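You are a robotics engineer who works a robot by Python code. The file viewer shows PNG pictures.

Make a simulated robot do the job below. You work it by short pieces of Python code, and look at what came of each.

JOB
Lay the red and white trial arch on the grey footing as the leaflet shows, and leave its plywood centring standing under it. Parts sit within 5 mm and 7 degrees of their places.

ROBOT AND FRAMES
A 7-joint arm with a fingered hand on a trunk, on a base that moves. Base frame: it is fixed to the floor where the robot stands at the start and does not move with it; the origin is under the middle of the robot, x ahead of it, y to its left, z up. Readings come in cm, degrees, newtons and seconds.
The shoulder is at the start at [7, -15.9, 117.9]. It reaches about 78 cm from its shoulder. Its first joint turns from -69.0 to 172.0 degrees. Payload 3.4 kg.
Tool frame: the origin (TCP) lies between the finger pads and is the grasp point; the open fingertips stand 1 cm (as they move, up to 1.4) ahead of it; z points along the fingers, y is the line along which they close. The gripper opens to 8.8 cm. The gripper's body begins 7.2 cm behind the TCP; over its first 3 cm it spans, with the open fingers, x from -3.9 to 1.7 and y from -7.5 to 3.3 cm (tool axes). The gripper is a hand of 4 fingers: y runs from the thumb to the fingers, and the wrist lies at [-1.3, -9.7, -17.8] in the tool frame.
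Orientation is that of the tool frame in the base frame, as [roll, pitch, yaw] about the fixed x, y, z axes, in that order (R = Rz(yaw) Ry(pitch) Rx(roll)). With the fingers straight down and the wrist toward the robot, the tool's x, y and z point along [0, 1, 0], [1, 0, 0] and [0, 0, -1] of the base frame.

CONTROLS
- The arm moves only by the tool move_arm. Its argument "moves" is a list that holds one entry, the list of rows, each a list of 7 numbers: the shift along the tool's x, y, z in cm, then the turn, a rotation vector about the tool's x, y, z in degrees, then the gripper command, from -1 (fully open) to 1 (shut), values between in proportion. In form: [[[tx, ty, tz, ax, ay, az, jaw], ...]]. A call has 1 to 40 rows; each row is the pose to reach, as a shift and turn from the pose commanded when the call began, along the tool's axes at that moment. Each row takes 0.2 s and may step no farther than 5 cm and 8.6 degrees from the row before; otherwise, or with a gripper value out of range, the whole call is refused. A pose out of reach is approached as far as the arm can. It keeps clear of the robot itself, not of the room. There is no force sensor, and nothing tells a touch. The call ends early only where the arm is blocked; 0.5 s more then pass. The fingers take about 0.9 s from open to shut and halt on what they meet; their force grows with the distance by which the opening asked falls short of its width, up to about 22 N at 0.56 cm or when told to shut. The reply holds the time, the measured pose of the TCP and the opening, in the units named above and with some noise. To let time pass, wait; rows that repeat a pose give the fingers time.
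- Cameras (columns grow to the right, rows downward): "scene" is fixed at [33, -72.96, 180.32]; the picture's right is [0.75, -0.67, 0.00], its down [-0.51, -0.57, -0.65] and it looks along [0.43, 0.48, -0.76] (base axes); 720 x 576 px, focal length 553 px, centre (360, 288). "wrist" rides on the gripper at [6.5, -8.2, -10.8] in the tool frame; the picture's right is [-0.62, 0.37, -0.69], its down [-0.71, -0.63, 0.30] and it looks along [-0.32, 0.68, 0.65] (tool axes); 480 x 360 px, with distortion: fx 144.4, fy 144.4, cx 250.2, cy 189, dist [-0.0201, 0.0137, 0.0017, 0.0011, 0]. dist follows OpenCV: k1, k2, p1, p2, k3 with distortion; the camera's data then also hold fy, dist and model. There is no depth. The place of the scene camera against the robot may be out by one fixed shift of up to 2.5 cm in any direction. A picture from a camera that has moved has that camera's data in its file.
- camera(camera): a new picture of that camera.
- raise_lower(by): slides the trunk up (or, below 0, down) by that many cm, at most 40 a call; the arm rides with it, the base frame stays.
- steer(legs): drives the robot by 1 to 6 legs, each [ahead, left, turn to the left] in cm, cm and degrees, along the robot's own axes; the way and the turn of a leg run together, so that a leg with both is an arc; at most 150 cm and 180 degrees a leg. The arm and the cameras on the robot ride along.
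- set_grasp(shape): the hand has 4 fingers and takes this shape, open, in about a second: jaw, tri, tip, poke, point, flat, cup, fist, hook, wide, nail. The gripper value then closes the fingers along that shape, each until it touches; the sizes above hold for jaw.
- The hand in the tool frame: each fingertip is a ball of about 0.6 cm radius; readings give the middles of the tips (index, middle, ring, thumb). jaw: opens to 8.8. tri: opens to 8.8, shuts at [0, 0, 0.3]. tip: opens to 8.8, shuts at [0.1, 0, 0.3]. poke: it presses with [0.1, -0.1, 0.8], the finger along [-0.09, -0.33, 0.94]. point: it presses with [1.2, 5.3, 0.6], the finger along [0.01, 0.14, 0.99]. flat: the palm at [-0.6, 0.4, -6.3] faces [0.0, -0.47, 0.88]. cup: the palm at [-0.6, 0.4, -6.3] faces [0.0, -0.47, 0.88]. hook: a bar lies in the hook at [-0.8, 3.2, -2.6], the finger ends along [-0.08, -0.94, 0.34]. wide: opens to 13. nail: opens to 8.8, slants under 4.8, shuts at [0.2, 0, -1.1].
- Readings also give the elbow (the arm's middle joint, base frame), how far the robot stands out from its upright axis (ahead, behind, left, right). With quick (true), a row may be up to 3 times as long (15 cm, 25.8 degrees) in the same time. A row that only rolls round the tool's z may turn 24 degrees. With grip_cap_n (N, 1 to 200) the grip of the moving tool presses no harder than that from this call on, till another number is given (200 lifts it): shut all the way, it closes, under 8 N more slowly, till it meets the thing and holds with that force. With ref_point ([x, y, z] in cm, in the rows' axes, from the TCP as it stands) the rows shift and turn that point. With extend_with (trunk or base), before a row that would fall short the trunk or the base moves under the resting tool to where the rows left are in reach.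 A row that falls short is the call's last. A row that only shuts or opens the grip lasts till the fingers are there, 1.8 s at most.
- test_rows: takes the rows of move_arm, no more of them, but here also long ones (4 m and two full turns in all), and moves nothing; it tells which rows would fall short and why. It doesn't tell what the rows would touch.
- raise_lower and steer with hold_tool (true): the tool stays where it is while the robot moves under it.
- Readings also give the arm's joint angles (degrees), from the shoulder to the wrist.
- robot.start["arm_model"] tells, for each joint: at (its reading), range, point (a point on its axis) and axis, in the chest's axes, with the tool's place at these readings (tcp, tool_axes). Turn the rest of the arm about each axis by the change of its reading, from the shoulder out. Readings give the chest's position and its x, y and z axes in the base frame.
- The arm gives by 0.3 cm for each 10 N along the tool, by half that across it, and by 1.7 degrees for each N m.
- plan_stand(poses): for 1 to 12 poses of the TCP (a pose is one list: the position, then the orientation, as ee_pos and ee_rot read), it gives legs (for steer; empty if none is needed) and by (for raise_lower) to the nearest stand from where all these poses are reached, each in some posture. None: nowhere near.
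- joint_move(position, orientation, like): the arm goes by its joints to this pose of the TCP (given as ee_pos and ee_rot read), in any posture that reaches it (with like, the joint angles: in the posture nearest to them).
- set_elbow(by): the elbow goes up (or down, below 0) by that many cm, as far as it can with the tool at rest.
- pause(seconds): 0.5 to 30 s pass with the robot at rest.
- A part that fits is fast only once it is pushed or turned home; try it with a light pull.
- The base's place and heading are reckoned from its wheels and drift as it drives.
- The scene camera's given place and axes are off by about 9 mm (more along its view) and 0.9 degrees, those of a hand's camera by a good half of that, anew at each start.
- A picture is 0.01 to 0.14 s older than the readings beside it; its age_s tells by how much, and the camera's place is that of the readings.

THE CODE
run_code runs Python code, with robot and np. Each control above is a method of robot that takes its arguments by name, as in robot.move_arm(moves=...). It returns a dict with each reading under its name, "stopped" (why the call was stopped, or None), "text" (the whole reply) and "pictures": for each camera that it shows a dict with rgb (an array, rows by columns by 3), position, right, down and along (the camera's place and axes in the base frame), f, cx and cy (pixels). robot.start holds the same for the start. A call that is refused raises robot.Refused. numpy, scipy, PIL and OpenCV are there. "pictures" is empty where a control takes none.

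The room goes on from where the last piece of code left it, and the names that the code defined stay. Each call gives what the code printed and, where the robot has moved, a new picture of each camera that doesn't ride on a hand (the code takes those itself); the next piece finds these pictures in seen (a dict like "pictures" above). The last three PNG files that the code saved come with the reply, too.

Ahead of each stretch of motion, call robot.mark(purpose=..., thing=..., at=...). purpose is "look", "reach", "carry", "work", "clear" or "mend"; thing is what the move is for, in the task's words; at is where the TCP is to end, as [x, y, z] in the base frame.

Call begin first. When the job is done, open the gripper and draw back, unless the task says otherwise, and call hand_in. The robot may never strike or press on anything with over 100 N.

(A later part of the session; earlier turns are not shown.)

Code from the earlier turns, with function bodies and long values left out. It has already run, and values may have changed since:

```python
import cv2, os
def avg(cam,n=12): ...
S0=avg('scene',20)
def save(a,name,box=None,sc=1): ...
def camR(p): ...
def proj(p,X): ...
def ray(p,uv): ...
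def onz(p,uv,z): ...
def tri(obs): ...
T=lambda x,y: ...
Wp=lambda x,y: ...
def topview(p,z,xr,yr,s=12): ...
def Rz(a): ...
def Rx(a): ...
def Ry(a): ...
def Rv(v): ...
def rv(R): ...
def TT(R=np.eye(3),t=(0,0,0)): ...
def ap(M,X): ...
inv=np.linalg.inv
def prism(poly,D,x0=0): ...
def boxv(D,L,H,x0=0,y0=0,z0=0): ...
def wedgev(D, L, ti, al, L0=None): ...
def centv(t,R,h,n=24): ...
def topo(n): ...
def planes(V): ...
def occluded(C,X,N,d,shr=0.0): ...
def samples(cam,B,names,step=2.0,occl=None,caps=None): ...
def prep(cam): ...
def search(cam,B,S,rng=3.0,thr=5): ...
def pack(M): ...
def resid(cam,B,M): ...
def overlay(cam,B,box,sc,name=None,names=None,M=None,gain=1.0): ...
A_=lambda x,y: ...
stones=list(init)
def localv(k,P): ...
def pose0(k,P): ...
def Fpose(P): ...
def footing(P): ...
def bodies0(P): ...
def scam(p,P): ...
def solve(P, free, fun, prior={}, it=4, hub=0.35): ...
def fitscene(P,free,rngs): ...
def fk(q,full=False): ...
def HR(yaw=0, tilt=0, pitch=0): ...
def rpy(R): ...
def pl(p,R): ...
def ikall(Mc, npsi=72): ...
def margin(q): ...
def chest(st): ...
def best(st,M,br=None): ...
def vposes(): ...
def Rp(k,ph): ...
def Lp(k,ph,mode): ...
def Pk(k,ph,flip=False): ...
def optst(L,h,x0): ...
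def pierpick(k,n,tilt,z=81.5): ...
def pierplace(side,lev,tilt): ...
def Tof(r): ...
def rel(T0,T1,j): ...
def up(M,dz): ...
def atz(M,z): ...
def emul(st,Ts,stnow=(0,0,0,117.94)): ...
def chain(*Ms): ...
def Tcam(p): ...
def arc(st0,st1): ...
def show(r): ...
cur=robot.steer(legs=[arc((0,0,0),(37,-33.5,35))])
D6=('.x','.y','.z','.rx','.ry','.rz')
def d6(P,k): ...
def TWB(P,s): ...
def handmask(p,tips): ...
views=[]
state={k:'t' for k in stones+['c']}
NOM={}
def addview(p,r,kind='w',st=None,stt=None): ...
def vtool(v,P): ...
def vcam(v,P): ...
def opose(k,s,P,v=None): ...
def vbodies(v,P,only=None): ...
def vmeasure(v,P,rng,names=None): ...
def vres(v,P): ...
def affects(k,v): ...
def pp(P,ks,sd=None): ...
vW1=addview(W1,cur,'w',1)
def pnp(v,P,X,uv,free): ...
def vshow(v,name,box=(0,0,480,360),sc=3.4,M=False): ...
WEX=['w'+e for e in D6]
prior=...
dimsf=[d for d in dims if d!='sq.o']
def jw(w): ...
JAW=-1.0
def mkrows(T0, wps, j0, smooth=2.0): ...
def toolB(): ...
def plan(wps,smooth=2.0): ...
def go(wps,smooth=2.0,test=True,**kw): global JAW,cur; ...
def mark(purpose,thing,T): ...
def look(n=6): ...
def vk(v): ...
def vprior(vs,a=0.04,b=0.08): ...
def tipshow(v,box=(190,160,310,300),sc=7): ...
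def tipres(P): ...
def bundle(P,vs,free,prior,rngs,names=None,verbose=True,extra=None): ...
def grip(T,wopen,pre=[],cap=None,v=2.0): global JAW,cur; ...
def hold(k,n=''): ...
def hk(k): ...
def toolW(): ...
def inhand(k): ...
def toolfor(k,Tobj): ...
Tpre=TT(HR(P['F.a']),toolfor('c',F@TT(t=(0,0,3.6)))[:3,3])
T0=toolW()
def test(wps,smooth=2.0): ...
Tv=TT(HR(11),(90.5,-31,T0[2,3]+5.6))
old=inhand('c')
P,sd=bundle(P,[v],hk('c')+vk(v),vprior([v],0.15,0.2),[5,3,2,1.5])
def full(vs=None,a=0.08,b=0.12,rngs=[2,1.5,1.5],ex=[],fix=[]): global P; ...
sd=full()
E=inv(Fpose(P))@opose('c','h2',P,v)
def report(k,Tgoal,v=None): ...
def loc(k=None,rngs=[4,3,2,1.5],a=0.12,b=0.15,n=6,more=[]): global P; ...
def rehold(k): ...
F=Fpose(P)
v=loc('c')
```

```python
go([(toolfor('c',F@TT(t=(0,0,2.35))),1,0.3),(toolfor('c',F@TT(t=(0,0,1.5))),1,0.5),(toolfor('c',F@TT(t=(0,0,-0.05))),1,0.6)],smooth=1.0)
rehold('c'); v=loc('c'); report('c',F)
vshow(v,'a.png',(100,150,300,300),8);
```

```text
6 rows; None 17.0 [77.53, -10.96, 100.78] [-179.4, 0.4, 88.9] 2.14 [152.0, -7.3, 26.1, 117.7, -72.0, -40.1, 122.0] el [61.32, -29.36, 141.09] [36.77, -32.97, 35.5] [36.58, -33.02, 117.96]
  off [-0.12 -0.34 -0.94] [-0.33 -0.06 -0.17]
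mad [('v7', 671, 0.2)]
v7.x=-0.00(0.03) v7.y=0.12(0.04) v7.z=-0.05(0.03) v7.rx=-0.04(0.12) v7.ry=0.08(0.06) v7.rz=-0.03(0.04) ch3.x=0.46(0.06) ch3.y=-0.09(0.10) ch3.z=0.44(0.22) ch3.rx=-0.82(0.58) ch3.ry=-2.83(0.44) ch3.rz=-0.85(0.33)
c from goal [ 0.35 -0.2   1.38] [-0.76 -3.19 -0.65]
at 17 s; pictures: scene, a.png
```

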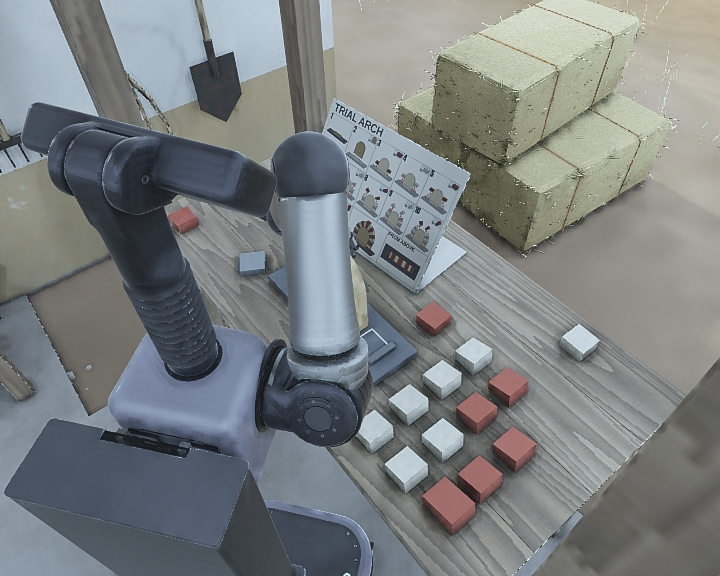

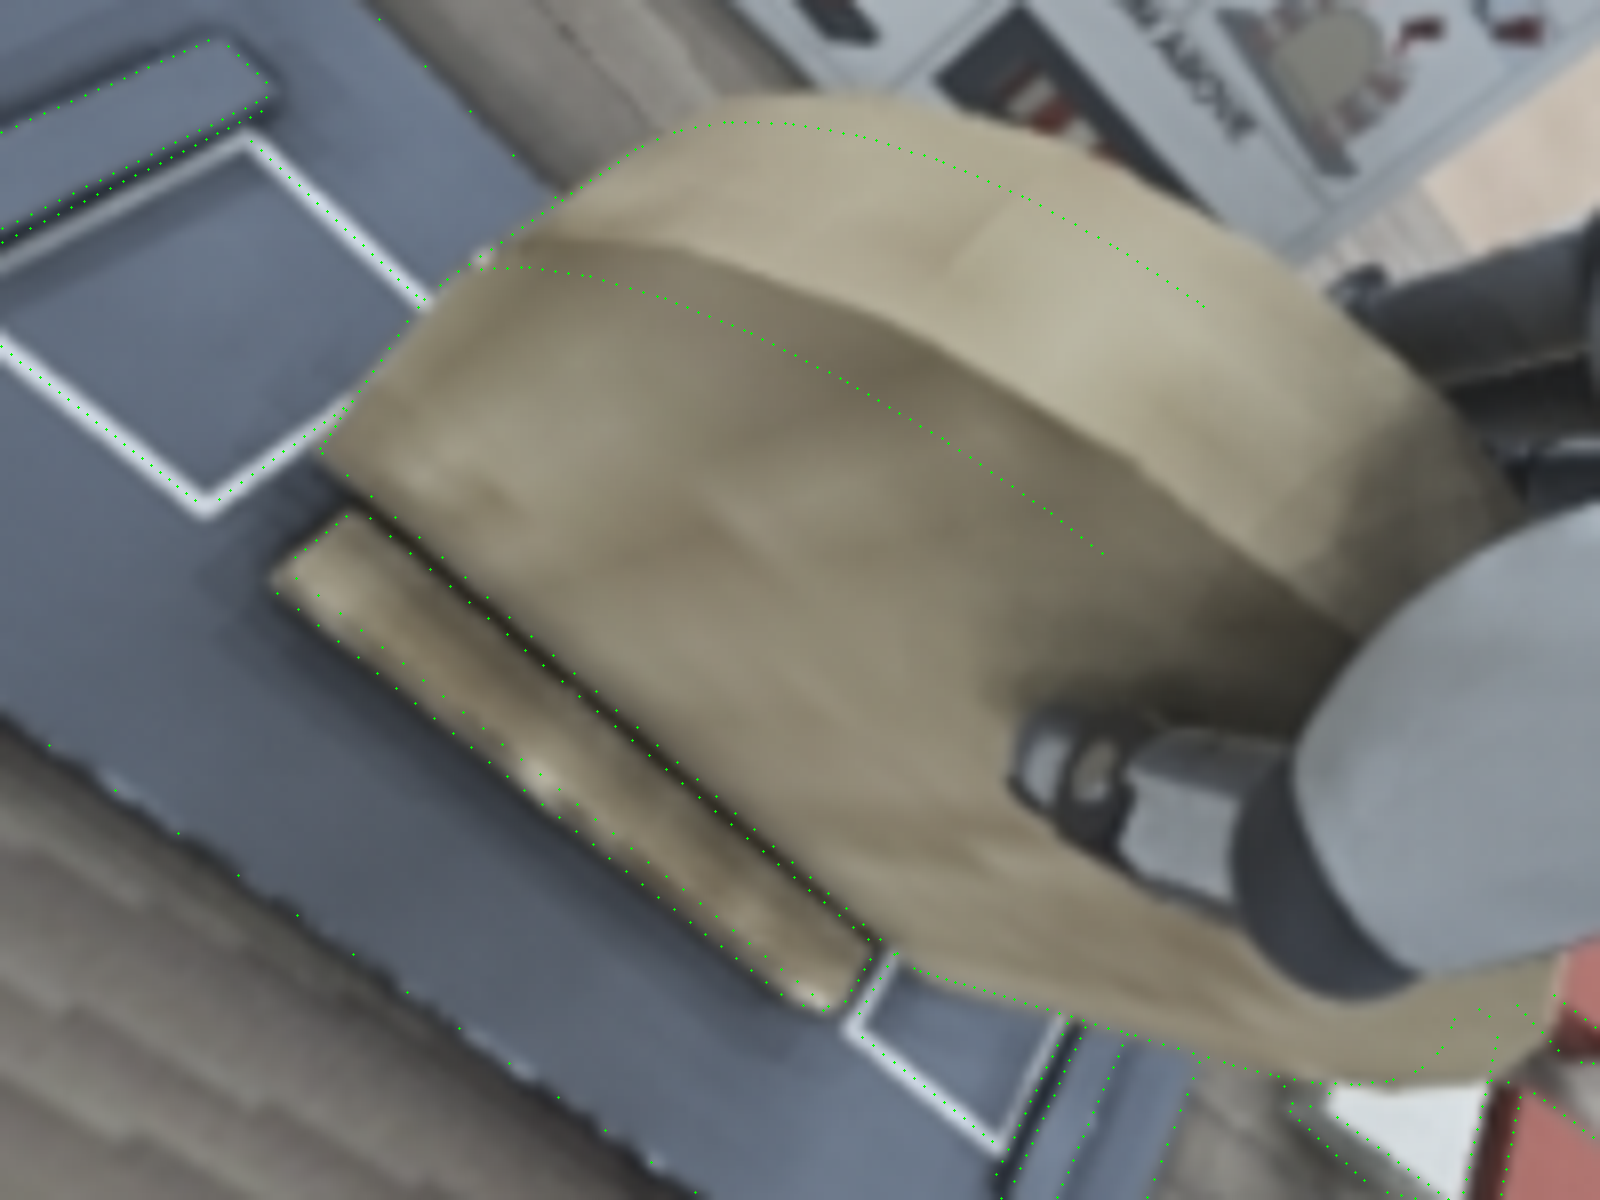

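```python
for e,x in zip(D6,[0,0,1.3,0,0,0]): P['ch3'+e]=x
P,sd=bundle(P,[v],hk('c')+vk(v),vprior([v],0.12,0.15),[5,4,3,2,1.5]); pp(P,hk('c')+vk(v),sd); report('c',F)
a=vshow(v,None,(125,160,295,295),6)
def facemap(v,T,yr,zr,s=60,axes=(1,2),const=0):
    ys=np.arange(yr[0],yr[1],np.sign(yr[1]-yr[0])/s); zs=np.arange(zr[0],zr[1],np.sign(zr[1]-zr[0])/s); Y,Z=np.meshgrid(ys,zs)
    X=np.full((Y.size,3),float(const)); X[:,axes[0]]=Y.ravel(); X[:,axes[1]]=Z.ravel()
    uv=proj(vcam(v,P),ap(T,X)).astype(np.float32)-0.5
    return cv2.remap(v['cam']['rgb'].astype(np.float32),uv[:,0].reshape(Y.shape),uv[:,1].reshape(Y.shape),cv2.INTER_CUBIC)
ims=[facemap(x,F,(10,-10),(0,-4),70,(1,0),P['ra.h']) for x in views[5:8]]
save(np.vstack(ims)*1.5,'b.png'); save(a,'a.png')
for im in ims: print(im[70:160:4,350:1000].mean((1,2)).round())
print(-np.arange(70,160,4)/70)
```

```text
mad [('v7', 750, 0.19)]
ch3.x=0.21(0.03) ch3.y=-0.09(0.08) ch3.z=1.56(0.04) ch3.rx=-0.25(0.46) ch3.ry=-1.35(0.13) ch3.rz=-0.44(0.18) v7.x=-0.00(0.03) v7.y=0.11(0.04) v7.z=-0.05(0.03) v7.rx=-0.04(0.12) v7.ry=0.08(0.06) v7.rz=-0.03(0.04)
c from goal [ 0.09 -0.2   2.5 ] [-0.2  -1.71 -0.25]
[112. 107. 100.  90.  79.  67.  57.  50.  51.  58.  69.  82.  91.  97.  99.  98.  98.  97.  97.  98. 100. 103. 106.]
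[108. 105. 102.  99.  94.  85.  72.  57.  47.  45.  52.  65.  77.  86.  91.  93.  93.  93.  94.  95.  97. 101. 104.]
[109. 106. 102.  99.  94.  85.  72.  58.  46.  44.  52.  65.  76.  84.  89.  91.  92.  92.  92.  93.  95.  98. 102.]
[-1.   -1.06 -1.11 -1.17 -1.23 -1.29 -1.34 -1.4  -1.46 -1.51 -1.57 -1.63 -1.69 -1.74 -1.8  -1.86 -1.91 -1.97 -2.03 -2.09 -2.14 -2.2  -2.26]
at 17 s; pictures: b.png, a.png
```

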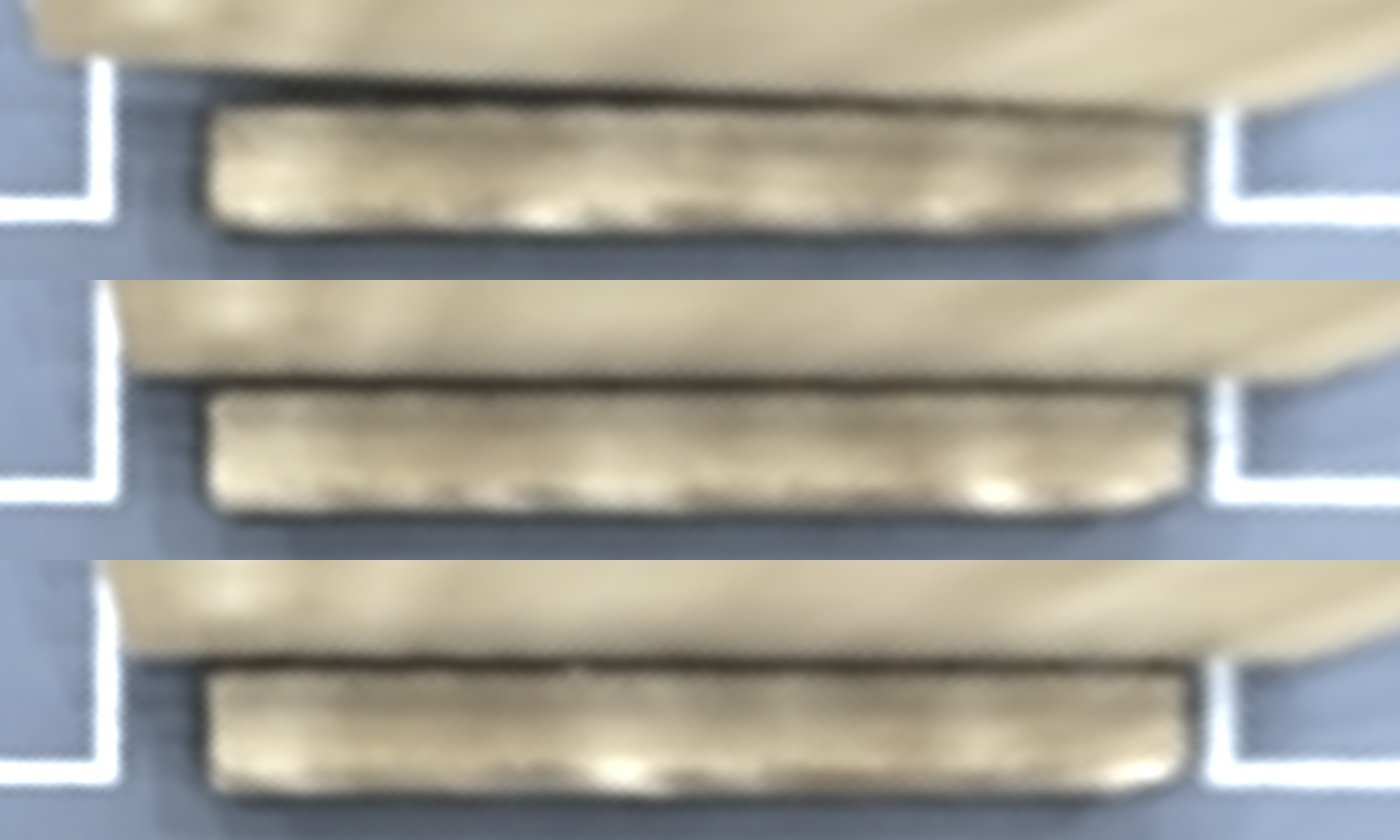

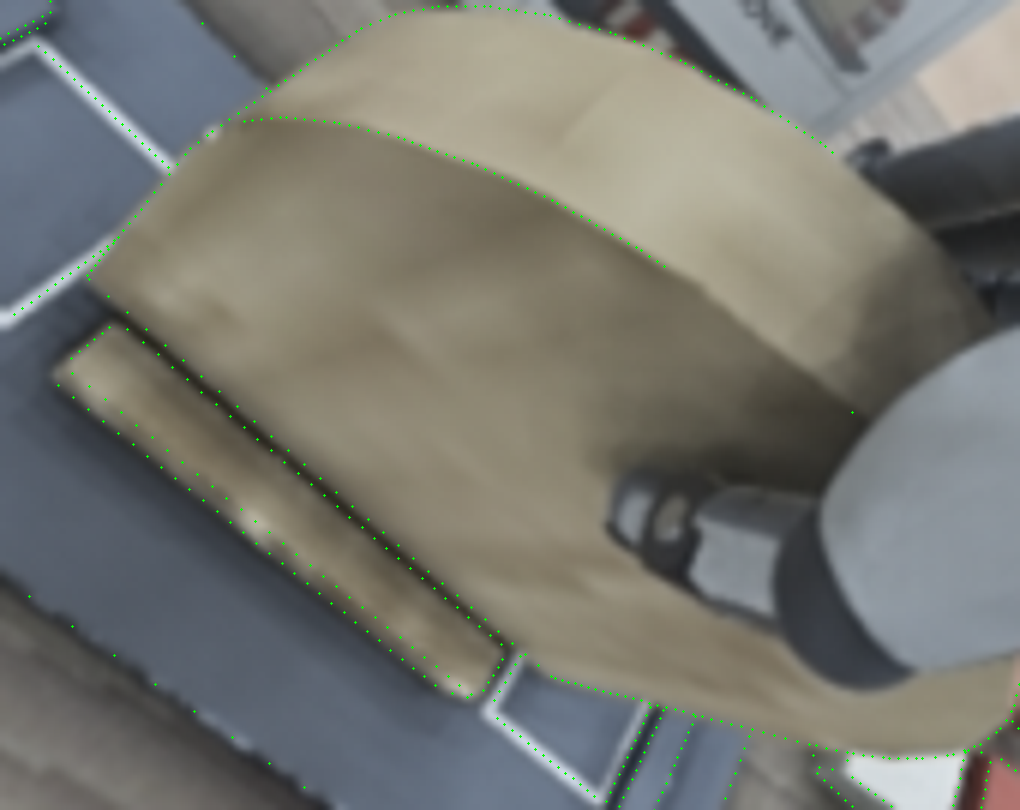

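```python
def raw(rows,**kw):
    global cur,JAW
    cur=robot.move_arm(moves=[[[float(x) for x in r] for r in rows]],**kw); JAW=float(rows[-1][6]); show(cur)
    if cur['stopped']: print(cur['text']); raise RuntimeError('stopped')
mark('mend','plywood centring',up(toolW(),0.3))
raw([[0,0,-0.7,0,0,0,1],[0,-0.05,-1.25,0,0,0,1],[0,-0.15,-1.3,0,0,0,1]])
rehold('c'); v=loc('c'); report('c',F)
ims=[facemap(x,F,(10,-10),(0,-4),70,(1,0),P['ra.h']) for x in views[-2:]]
save(np.vstack(ims)*1.5,'b.png'); print(ims[-1][70:160:4,350:1000].mean((1,2)).round()); print(cur['fingertips'])
```

```text
None 17.8 [77.52, -10.82, 100.95] [-179.0, 0.8, 88.6] 2.06 [152.7, -6.8, 26.5, 117.9, -70.9, -40.7, 120.8] el [61.19, -29.29, 141.27] [36.78, -32.97, 35.5] [36.95, -33.03, 117.84]
mad [('v8', 753, 0.17)]
v8.x=-0.06(0.03) v8.y=0.11(0.04) v8.z=-0.02(0.03) v8.rx=0.00(0.12) v8.ry=0.11(0.06) v8.rz=-0.02(0.04) ch4.x=0.04(0.03) ch4.y=0.06(0.08) ch4.z=-0.14(0.05) ch4.rx=0.13(0.44) ch4.ry=-0.06(0.13) ch4.rz=0.02(0.18)
c from goal [ 0.09 -0.23  2.51] [-0.4  -1.35 -0.28]
[111. 108. 105. 101.  96.  88.  75.  59.  48.  45.  53.  66.  78.  87.  91.  94.  94.  94.  94.  95.  97. 101. 104.]
[[0.46, 1.61, 0.38], [-0.99, 1.56, 0.3], [-2.23, 1.49, -0.03], [0.02, -2.08, 0.21]]
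at 18 s; pictures: scene, b.png
```

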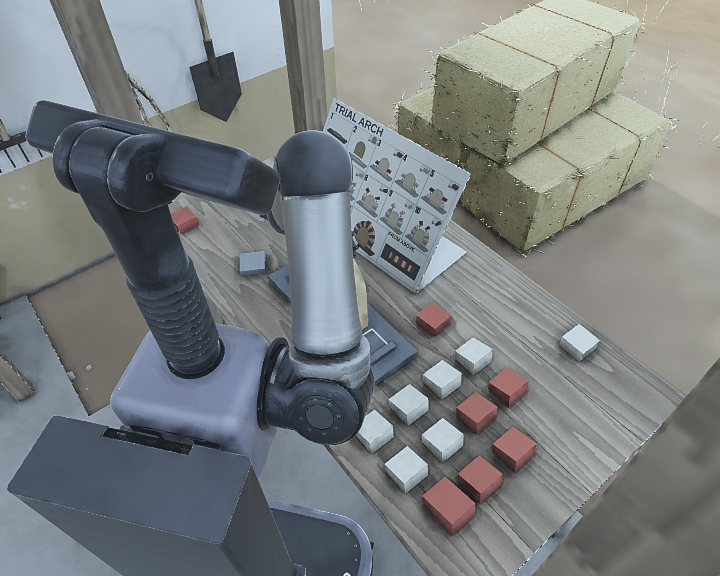

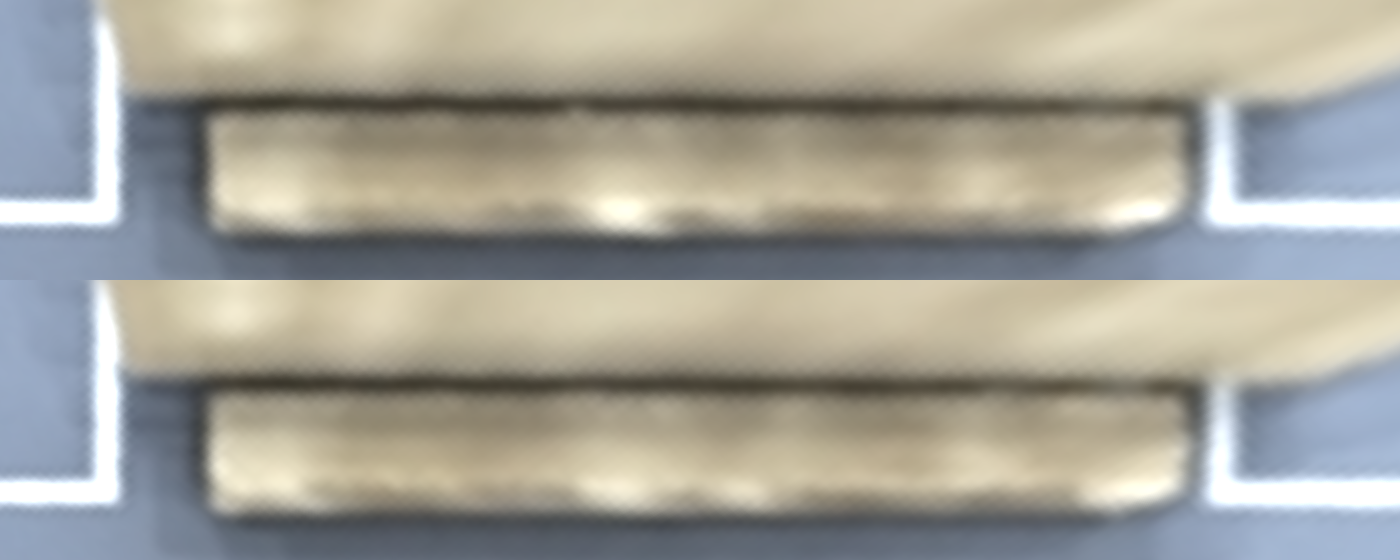

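```python
raw([[0,0,-0.2,0,0,0,1],[0,0,-0.35,0,0,0,1]])
rehold('c'); v=loc('c'); report('c',F)
ims=[facemap(x,F,(10,-10),(0,-4),70,(1,0),P['ra.h']) for x in views[-2:]]
save(np.vstack(ims)*1.5,'b.png'); print(ims[-1][70:160:4,350:1000].mean((1,2)).round()); print(cur['fingertips'])
```

```text
None 18.6 [77.55, -10.86, 101.41] [-179.0, 0.9, 88.6] 2.07 [153.0, -6.5, 26.8, 117.7, -70.3, -41.2, 120.0] el [61.16, -29.83, 141.33] [36.77, -32.97, 35.5] [36.94, -33.05, 117.87]
mad [('v9', 731, 0.18)]
v9.x=-0.14(0.03) v9.y=0.12(0.04) v9.z=-0.02(0.03) v9.rx=-0.06(0.12) v9.ry=0.02(0.06) v9.rz=-0.03(0.04) ch5.x=-0.23(0.03) ch5.y=-0.04(0.08) ch5.z=-0.05(0.05) ch5.rx=-0.03(0.46) ch5.ry=1.04(0.14) ch5.rz=-0.77(0.19)
c from goal [-0.16 -0.23  2.88] [-0.43 -0.4  -1.05]
[119. 118. 116. 114. 112. 109. 106.  99.  91.  81.  74.  70.  70.  72.  74.  78.  82.  85.  88.  90.  91.  92.  93.]
[[0.46, 1.61, 0.38], [-0.99, 1.56, 0.3], [-2.23, 1.49, -0.03], [0.02, -2.08, 0.21]]
at 19 s; pictures: scene, b.png
```

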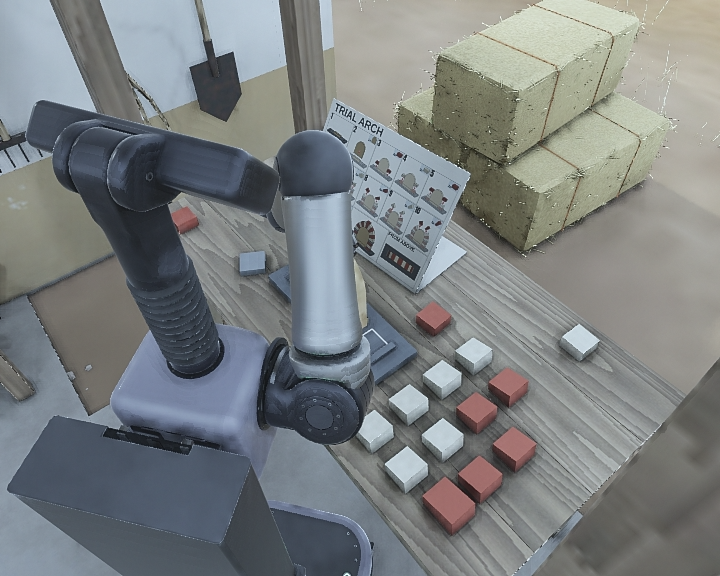

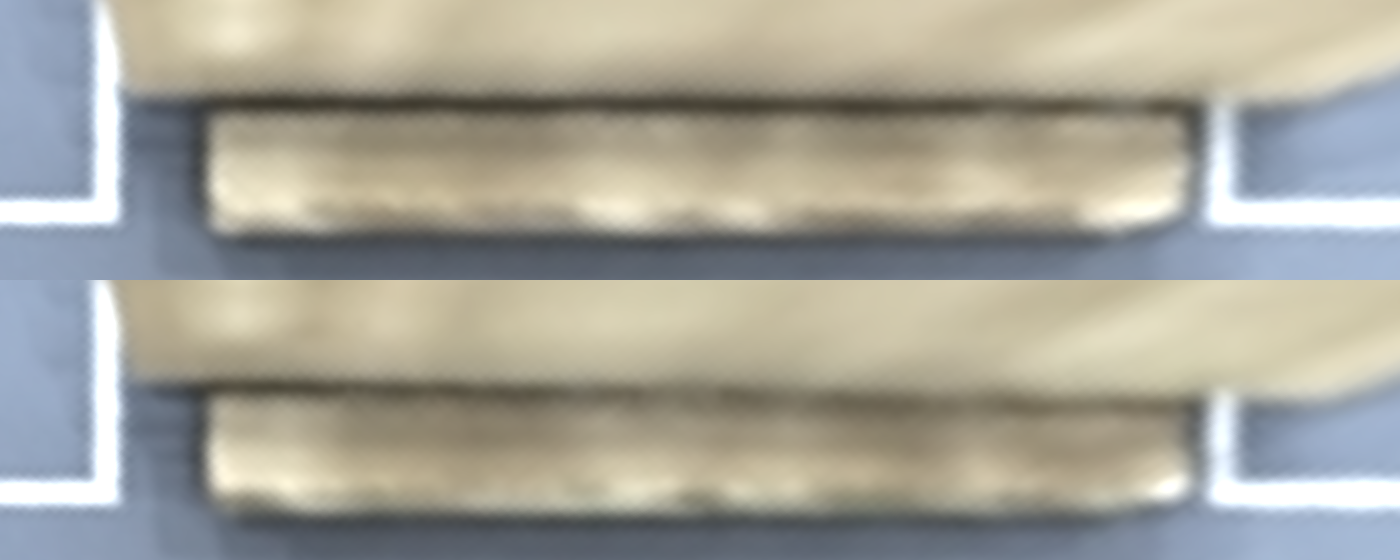

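```python
mark('carry','plywood centring',toolfor('c',F))
go([(toolfor('c',F@TT(t=(-0.03,0,2.8))),1,0.08),(toolfor('c',F@TT(t=(-0.03,0,1.9))),1,0.3)],smooth=0.6)
rehold('c'); v=loc('c'); report('c',F)
ims=[facemap(x,F,(10,-10),(0,-4),70,(1,0),P['ra.h']) for x in views[-2:]]
save(np.vstack(ims)*1.5,'b.png'); print(ims[-1][70:160:4,350:1000].mean((1,2)).round()); print(cur['fingertips'])
```

```text
9 rows; None 20.8 [77.65, -10.86, 100.39] [-178.4, 0.6, 89.6] 2.08 [151.9, -7.2, 25.6, 117.9, -72.1, -38.8, 121.2] el [61.45, -29.57, 141.16] [36.77, -32.97, 35.5] [36.94, -33.03, 117.87]
  off [ 0.03 -0.04  0.2 ] [ 0.21 -0.08  0.08]
mad [('v10', 693, 0.17)]
v10.x=-0.10(0.03) v10.y=0.03(0.04) v10.z=-0.17(0.03) v10.rx=-0.01(0.12) v10.ry=0.00(0.06) v10.rz=0.03(0.04) ch6.x=-0.03(0.05) ch6.y=0.01(0.07) ch6.z=0.03(0.04) ch6.rx=0.22(0.42) ch6.ry=0.08(0.21) ch6.rz=0.22(0.22)
c from goal [-0.12 -0.08  1.9 ] [0.12 0.27 0.11]
[124. 121. 117. 113. 108. 104.  99.  95.  90.  86.  82.  78.  76.  78.  81.  86.  90.  92.  94.  94.  95.  96.  98.]
[[0.46, 1.61, 0.38], [-0.88, 1.59, 0.31], [-2.23, 1.49, -0.03], [0.02, -2.08, 0.21]]
at 21 s; pictures: scene, b.png
```

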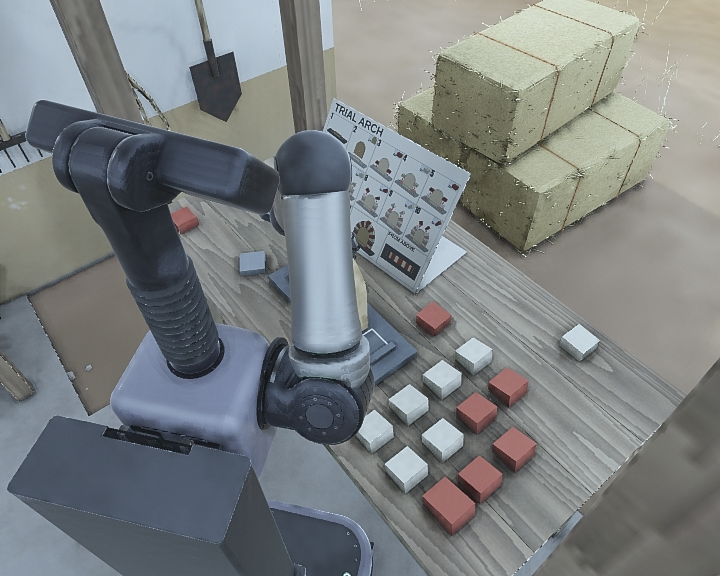

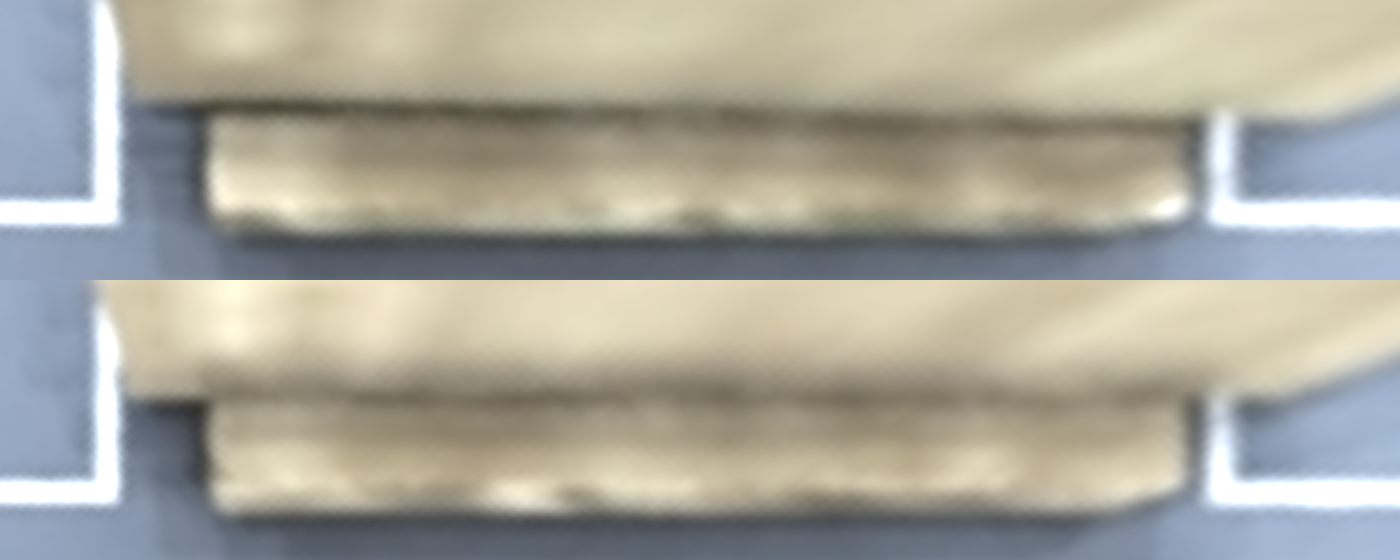

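```python
go([(toolfor('c',F@TT(t=(-0.07,0,0.0))),1,0.6)],smooth=1.0)
rehold('c'); v=loc('c'); report('c',F)
vshow(v,'a.png',(100,150,300,300),8);
```

```text
4 rows; None 22.1 [77.75, -10.72, 98.65] [-178.6, 0.4, 89.6] 2.08 [149.7, -9.4, 24.5, 117.5, -74.3, -36.9, 124.8] el [61.3, -28.1, 140.26] [36.77, -32.97, 35.5] [36.84, -32.95, 117.95]
  off [ 0.04 -0.13 -0.4 ] [ 0.22  0.18 -0.17]
mad [('v11', 702, 0.22)]
v11.x=-0.02(0.03) v11.y=0.11(0.04) v11.z=0.07(0.03) v11.rx=-0.07(0.12) v11.ry=0.04(0.06) v11.rz=0.07(0.04) ch7.x=0.05(0.06) ch7.y=0.02(0.09) ch7.z=0.02(0.04) ch7.rx=-0.07(0.52) ch7.ry=-0.23(0.25) ch7.rz=-0.23(0.23)
c from goal [-0.07  0.09  0.35] [ 0.14 -0.07 -0.14]
at 22 s; pictures: scene, a.png
```

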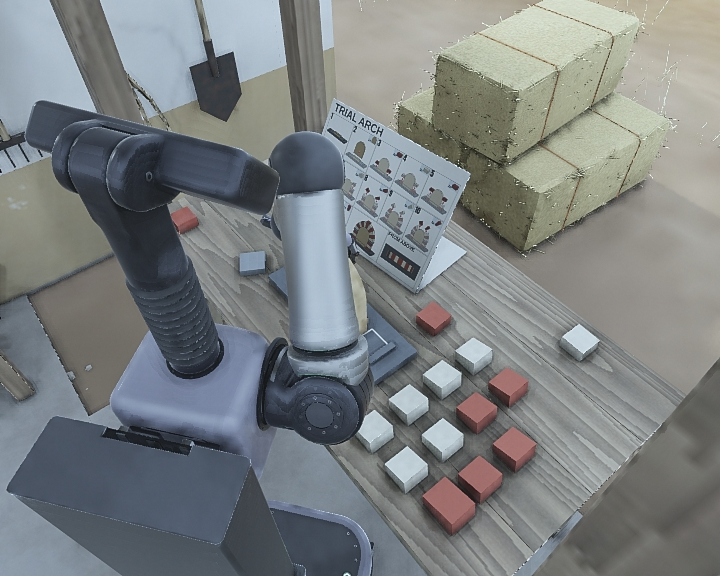

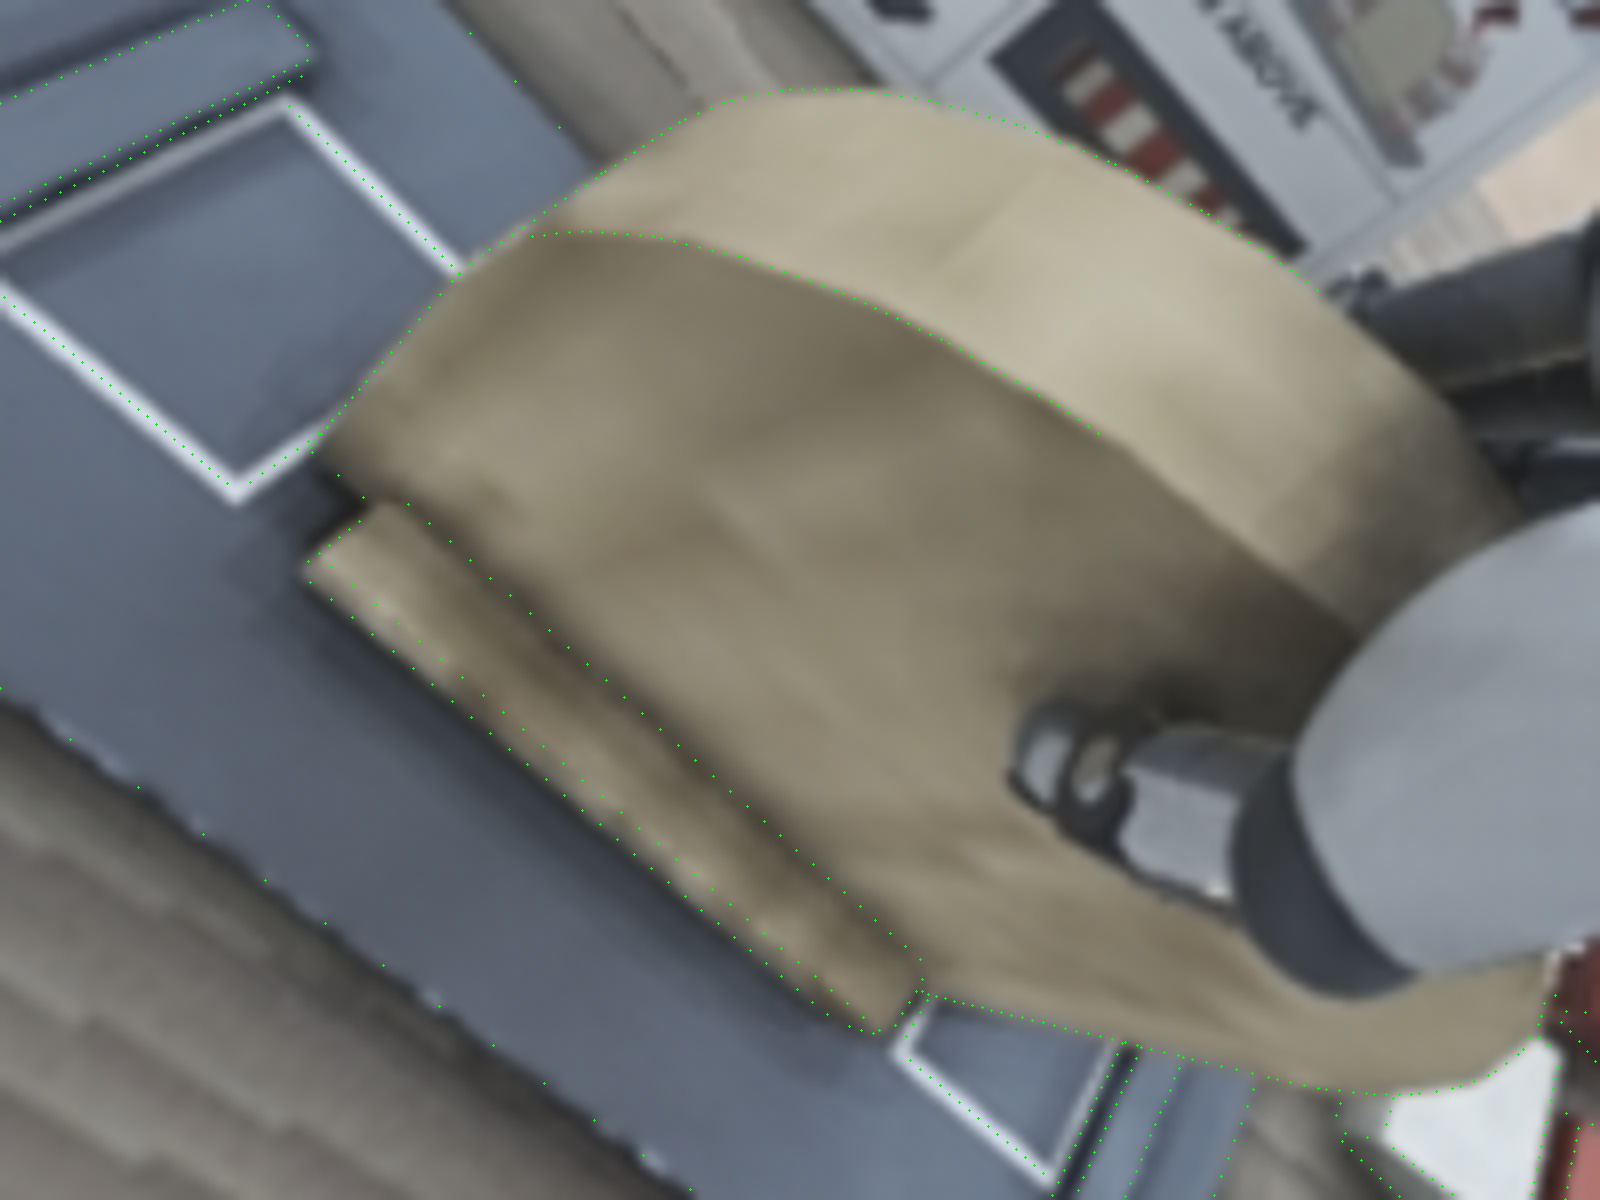

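```python
def setplaced(k,s,T,vs,tight=True):
    NOM[k+s]=T
    for x in vs: x['state'][k]=s
    for e,sg in zip(D6,[1,1,0.02,0.08,1,2] if tight else [1,1,1,2,2,2]): prior[k+s+e]=(0,sg); P[k+s+e]=0.0
setplaced('c','p0',TT(),[views[11]]); setplaced('c','p1',TT(Ry(-1.5),(0.09,-0.2,2.17)),views[7:9])
SEL=[views[i] for i in(0,1,2,3,4,5,7,11)]
sd=full(SEL,rngs=[3,2,2,1.5,1.5]); pp(P,['cp0'+e for e in D6],sd)
P,sd=bundle(P,[views[11]],vk(views[11]),vprior([views[11]],0.12,0.15),[2,1.5])
vshow(views[11],'a.png',(100,150,300,300),8);
```

```text
mad [('v0', 2014, 0.13), ('v1', 528, 0.25), ('v2', 1038, 0.14), ('v3', 359, 0.19), ('v4', 351, 0.16), ('v5', 736, 0.17), ('v7', 748, 0.18), ('v11', 704, 0.18)]
F.D=12.91(0.04) F.L=37.80(0.09) F.H=1.81(0.04) ra.L=14.01(0.08) ra.w=1.38(0.02) ra.h=2.16(0.04) ra.g=3.16(0.03) st.D=6.88(0.06) st.w=1.42(0.02) st.h=0.74(0.03) st.y=14.11(0.03) sq.D=5.33(0.03) sq.i=8.61(0.03) c.t=2.97(0.02) c.R=8.41(0.03) c.h=10.66(0.06) p.D=5.45(0.03) p.L=5.44(0.03) p.H=2.80(0.04) g.D=5.69(0.14) g.L=5.93(0.15) g.H=2.16(0.20) v.D=5.47(0.02) v.L=5.48(0.02) v.t=2.22(0.04) v.al=16.52(0.29) k.L=7.21(0.07) s.rx=0.84(0.11) s.ry=0.70(0.13) s.z=-1.84(0.27) o.z=-2.18(0.16) o0.x=0.51(0.28) o0.y=-0.37(0.25) o0.a=0.05(0.24) o1.x=0.78(0.29) o1.y=-1.15(0.20) o1.a=0.39(0.13) w.x=0.12(0.09) w.y=-0.98(0.09) w.z=0.66(0.20) w.rx=-0.75(0.10) w.ry=-0.05(0.09) w.rz=-0.26(0.10)
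v1 [-0.   -0.   -0.01 -0.05  0.05  0.  ]
v2 [-0.01  0.02 -0.01  0.01 -0.03  0.03]
v3 [-0.04 -0.04 -0.07  0.09 -0.06 -0.01]
v4 [ 0.03  0.04 -0.02 -0.02  0.02 -0.01]
v5 [ 0.02 -0.11  0.04  0.05 -0.   -0.01]
v7 [ 0.    0.05 -0.02 -0.02  0.03 -0.03]
v11 [-0.03  0.05  0.09 -0.04 -0.01  0.05]
cp0.x=0.01(0.07) cp0.y=0.06(0.05) cp0.z=0.01(0.02) cp0.rx=0.00(0.08) cp0.ry=-0.07(0.27) cp0.rz=-0.45(0.23)
mad [('v11', 706, 0.18)]
at 22 s; pictures: a.png
```

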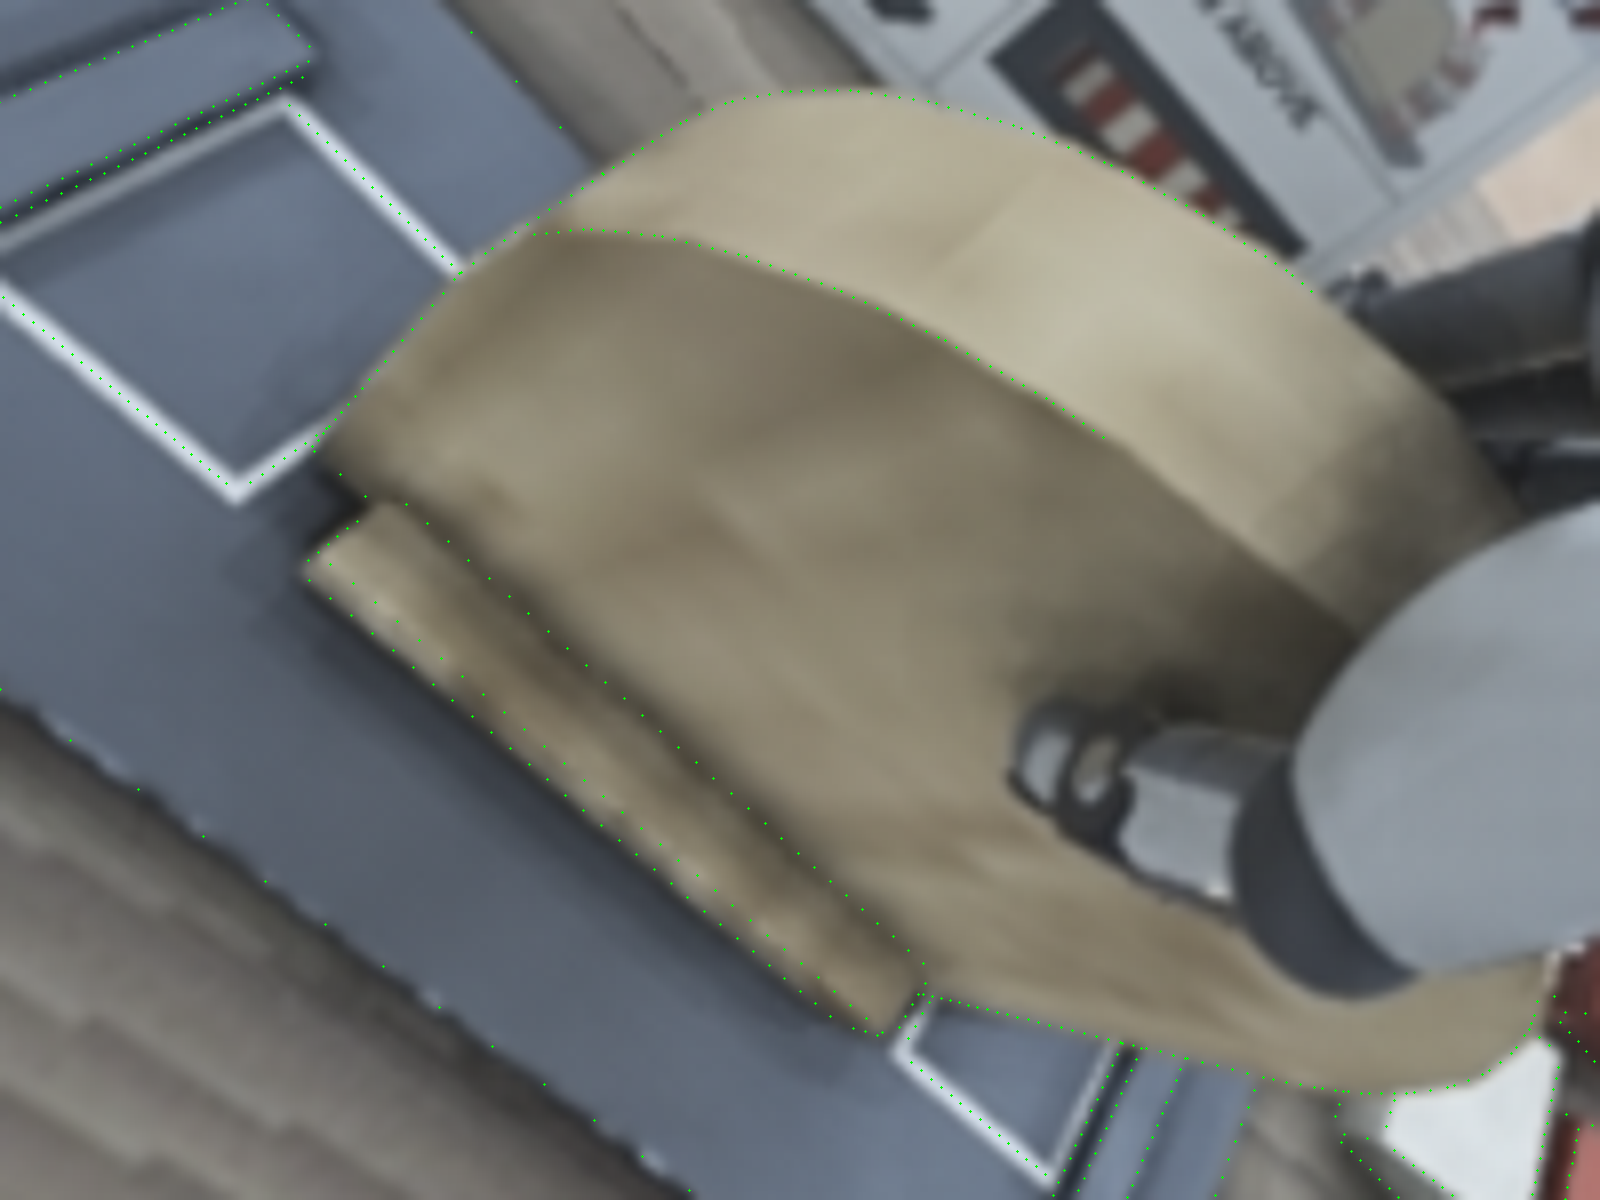

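```python
cS=scam(S0,P)
BL,BR,KR=onz(cS,[(298.1,209.7),(415.7,293.5),(466.5,252)],80)
TR=tri([(cS,(290+1262/7,90+580/7)),(vcam(vW1,P),(806/3,207/3))])[0]; print(BL,BR,KR,TR)
ex=(BL-BR)
LEAF=np.r_[[BR,BR+(KR-BR)*1.0,TR],np.array([BR,KR,TR])+ex]
OBST={'leaf':LEAF,'postR':ap(TT(t=(60,-79,0)),boxv(12,11,220)),'postL':ap(TT(t=(66,53,0)),boxv(12,11,220)),'postR2':ap(TT(t=(116,-81,0)),boxv(12,11,220)),'postL2':ap(TT(t=(120,50,0)),boxv(12,11,220)),'table':ap(TT(Rz(-3),(90,-13,76)),boxv(62,122,4))}
def seg(a,b,r0,r1,n): return [(*(np.array(a)*(1-t)+np.array(b)*t),r0*(1-t)+r1*t) for t in np.linspace(0,1,n)]
def handsph(w):
    S=[];N=[]
    def add(L,n): S.extend(L); N.extend([n]*len(L))
    yk=5.3-(8.8-w)*0.3
    for x,z,xr in((0.55,0.35,0.9),(-0.9,0.28,-1.1),(-2.3,0,-3.0)):
        add([(x,w/2+0.6,z,0.6)],'tip')
        add(seg((x,w/2+0.6,z),((x+xr)/2,yk,-3),0.6,0.85,4)[1:]+seg(((x+xr)/2,yk,-3),(xr,2.4,-7.5),0.85,0.9,4)[1:],'finger')
    add([(0,-w/2-0.6,0.3,0.6)],'tip'); add(seg((0,-w/2-0.6,0.3),(-0.3,-4.6,-7.5),0.6,1.6,7)[1:],'thumb')
    for x in(-2.9,-1.1,0.7):
        for y in np.linspace(-6.5,2.3,6): add([(x,y,-8.0,1.0),(x,y,-9.8,1.0)],'palm')
    add(seg((-1.2,-4.5,-11),(-1.3,-9.7,-17.8),3.2,4.2,4),'wrist')
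    add(seg((1.5,-6.5,-12),(6.7,-8.4,-11.2),1.3,2.0,4),'cam')
    return np.array(S),N
def worldB(skip=()):
    B={k:V for k,V in footing(P).items() if len(V)>2}; B.update(OBST)
    for k,s in state.items():
        if s[0]!='h' and k not in skip: B[k]=ap(opose(k,s,P),localv(k,P))
    return B
def clearance(L,held=None,skip=(),lim=1.0,w=None):
    PL={k:planes(V) for k,V in worldB(skip).items()}; out={}
    Ls=[]
    for a,b in zip(L[:-1],L[1:]):
        for t in(0.33,0.67,1): Ls.append((a[0]@TT(Rv(rv(a[0][:3,:3].T@b[0][:3,:3])*t),(inv(a[0])@b[0])[:3,3]*t),b[1]))
    if held:
        V=localv(held,P); E=topo(len(V)//2); Hp=ap(inhand(held),np.array([V[i]*(1-t)+V[j]*t for i,j,_,_2 in E for t in np.linspace(0,1,6)]))
    for i,(T,j) in enumerate(Ls or L):
        S,N=handsph(w or (5.2 if j>0.5 else 4.4*(1-j)))
        if held: S=np.r_[S,np.c_[Hp,np.zeros(len(Hp))]]; N=N+['HELD']*len(Hp)
        X=ap(T,S[:,:3]); N=np.array(N)
        for k,(Nn,d) in PL.items():
            ds=(X@Nn.T-d).max(1)-S[:,3]
            for n in set(N[ds<lim]):
                m=ds[N==n].min()
                if m<out.get((str(n),k),(9,))[0]: out[(str(n),k)]=(round(float(m),2),i//3)
    return out
def check(wps,held=None,skip=(),smooth=2.0,lim=1.0):
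    rows,L=plan(wps,smooth); t=robot.test_rows(moves=[rows])['text'].split('\n')[0]
    print(len(rows),t[:230]); print('  ',clearance([(toolW(),JAW)]+L,held,skip,lim))
def piergrasp(k,tilt,h=1.55,dy=0.45): return pose0(k,P)@TT(HR(0,tilt),(0,dy,h))
setplaced('c','p',NOM['cp0']@d6(P,'cp0'),[]); state['c']='p'
WO=6.9
Tg=piergrasp('r3',8,1.65); T0=toolW(); JAW=jw(WO)
for yaw in(0,12,25):
    wps=[(up(T0,7.5),jw(WO),2.5),(TT(HR(yaw,4),(88,-24,T0[2,3]+6)),jw(WO),4),(up(Tg,9),jw(WO),4),(up(Tg,4),jw(WO),2.5)]
    check(wps)
JAW=1.0
```

```text
[93.39 22.33 80.  ] [ 95.67 -19.28  80.  ] [114.34 -18.39  80.  ] [110.92 -17.95 105.72]
14 every row is in reach
   {}
14 every row is in reach
   {}
14 every row is in reach
   {}
at 22 s; pictures: scene
```

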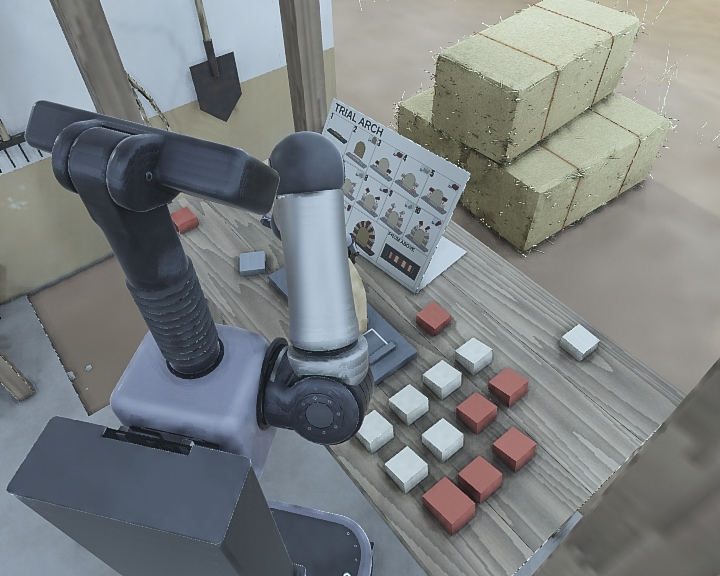

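```python
def release(thing,wps,w=WO,T0=None,smooth=1.5):
    global cur,JAW
    T0=toolW() if T0 is None else T0
    L=mkrows(T0,wps,jw(w),smooth); rows=[[0,0,0,0,0,0,jw(w)]]+[rel(T0,T,j) for T,j in L]
    t=robot.test_rows(moves=[rows])['text'].split('\n')[0]
    if 'every row' not in t: raise RuntimeError(t)
    mark('clear',thing,wps[-1][0]); raw(rows)
release('plywood centring',[(up(T0,7.0),jw(WO),2.5)],T0=up(T0,-0.3))
v=loc(more=['cp'+e for e in D6]); report('c',Fpose(P))
mark('reach','red pier block',Tg)
go([(TT(HR(0,4),(87,-24,T0[2,3]+5)),jw(WO),4),(up(Tg,9),jw(WO),4),(up(Tg,4),jw(WO),2.5)])
v=loc(); vshow(v,'a.png');
```

```text
None 25.4 [77.63, -10.6, 105.83] [-178.5, 0.6, 89.6] 6.89 [157.5, -0.4, 29.6, 116.2, -65.4, -46.9, 110.3] el [61.43, -33.19, 143.0] [36.77, -32.97, 35.5] [36.89, -33.1, 117.85]
mad [('v12', 762, 0.16)]
v12.x=0.01(0.04) v12.y=0.03(0.05) v12.z=-0.03(0.03) v12.rx=-0.03(0.12) v12.ry=0.03(0.07) v12.rz=-0.00(0.04) cp.x=-0.06(0.07) cp.y=0.26(0.12) cp.z=0.09(0.10) cp.rx=1.44(0.70) cp.ry=0.27(0.30) cp.rz=0.07(0.28)
c from goal [-0.05  0.32  0.1 ] [ 1.45  0.2  -0.38]
11 rows; None 28.1 [91.64, -25.96, 87.77] [179.8, -7.9, 91.5] 6.89 [130.2, 36.9, 6.8, 116.9, -144.7, -37.8, 143.8] el [76.66, -44.48, 130.28] [36.77, -32.97, 35.5] [37.03, -33.03, 117.82]
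  off [0.34 0.01 0.11] [-0.4  -0.    0.07]
mad [('v13', 234, 0.18)]
v13.x=-0.17(0.03) v13.y=-0.04(0.03) v13.z=-0.13(0.04) v13.rx=-0.01(0.14) v13.ry=-0.03(0.11) v13.rz=0.02(0.10)
at 28 s; pictures: scene, a.png
```

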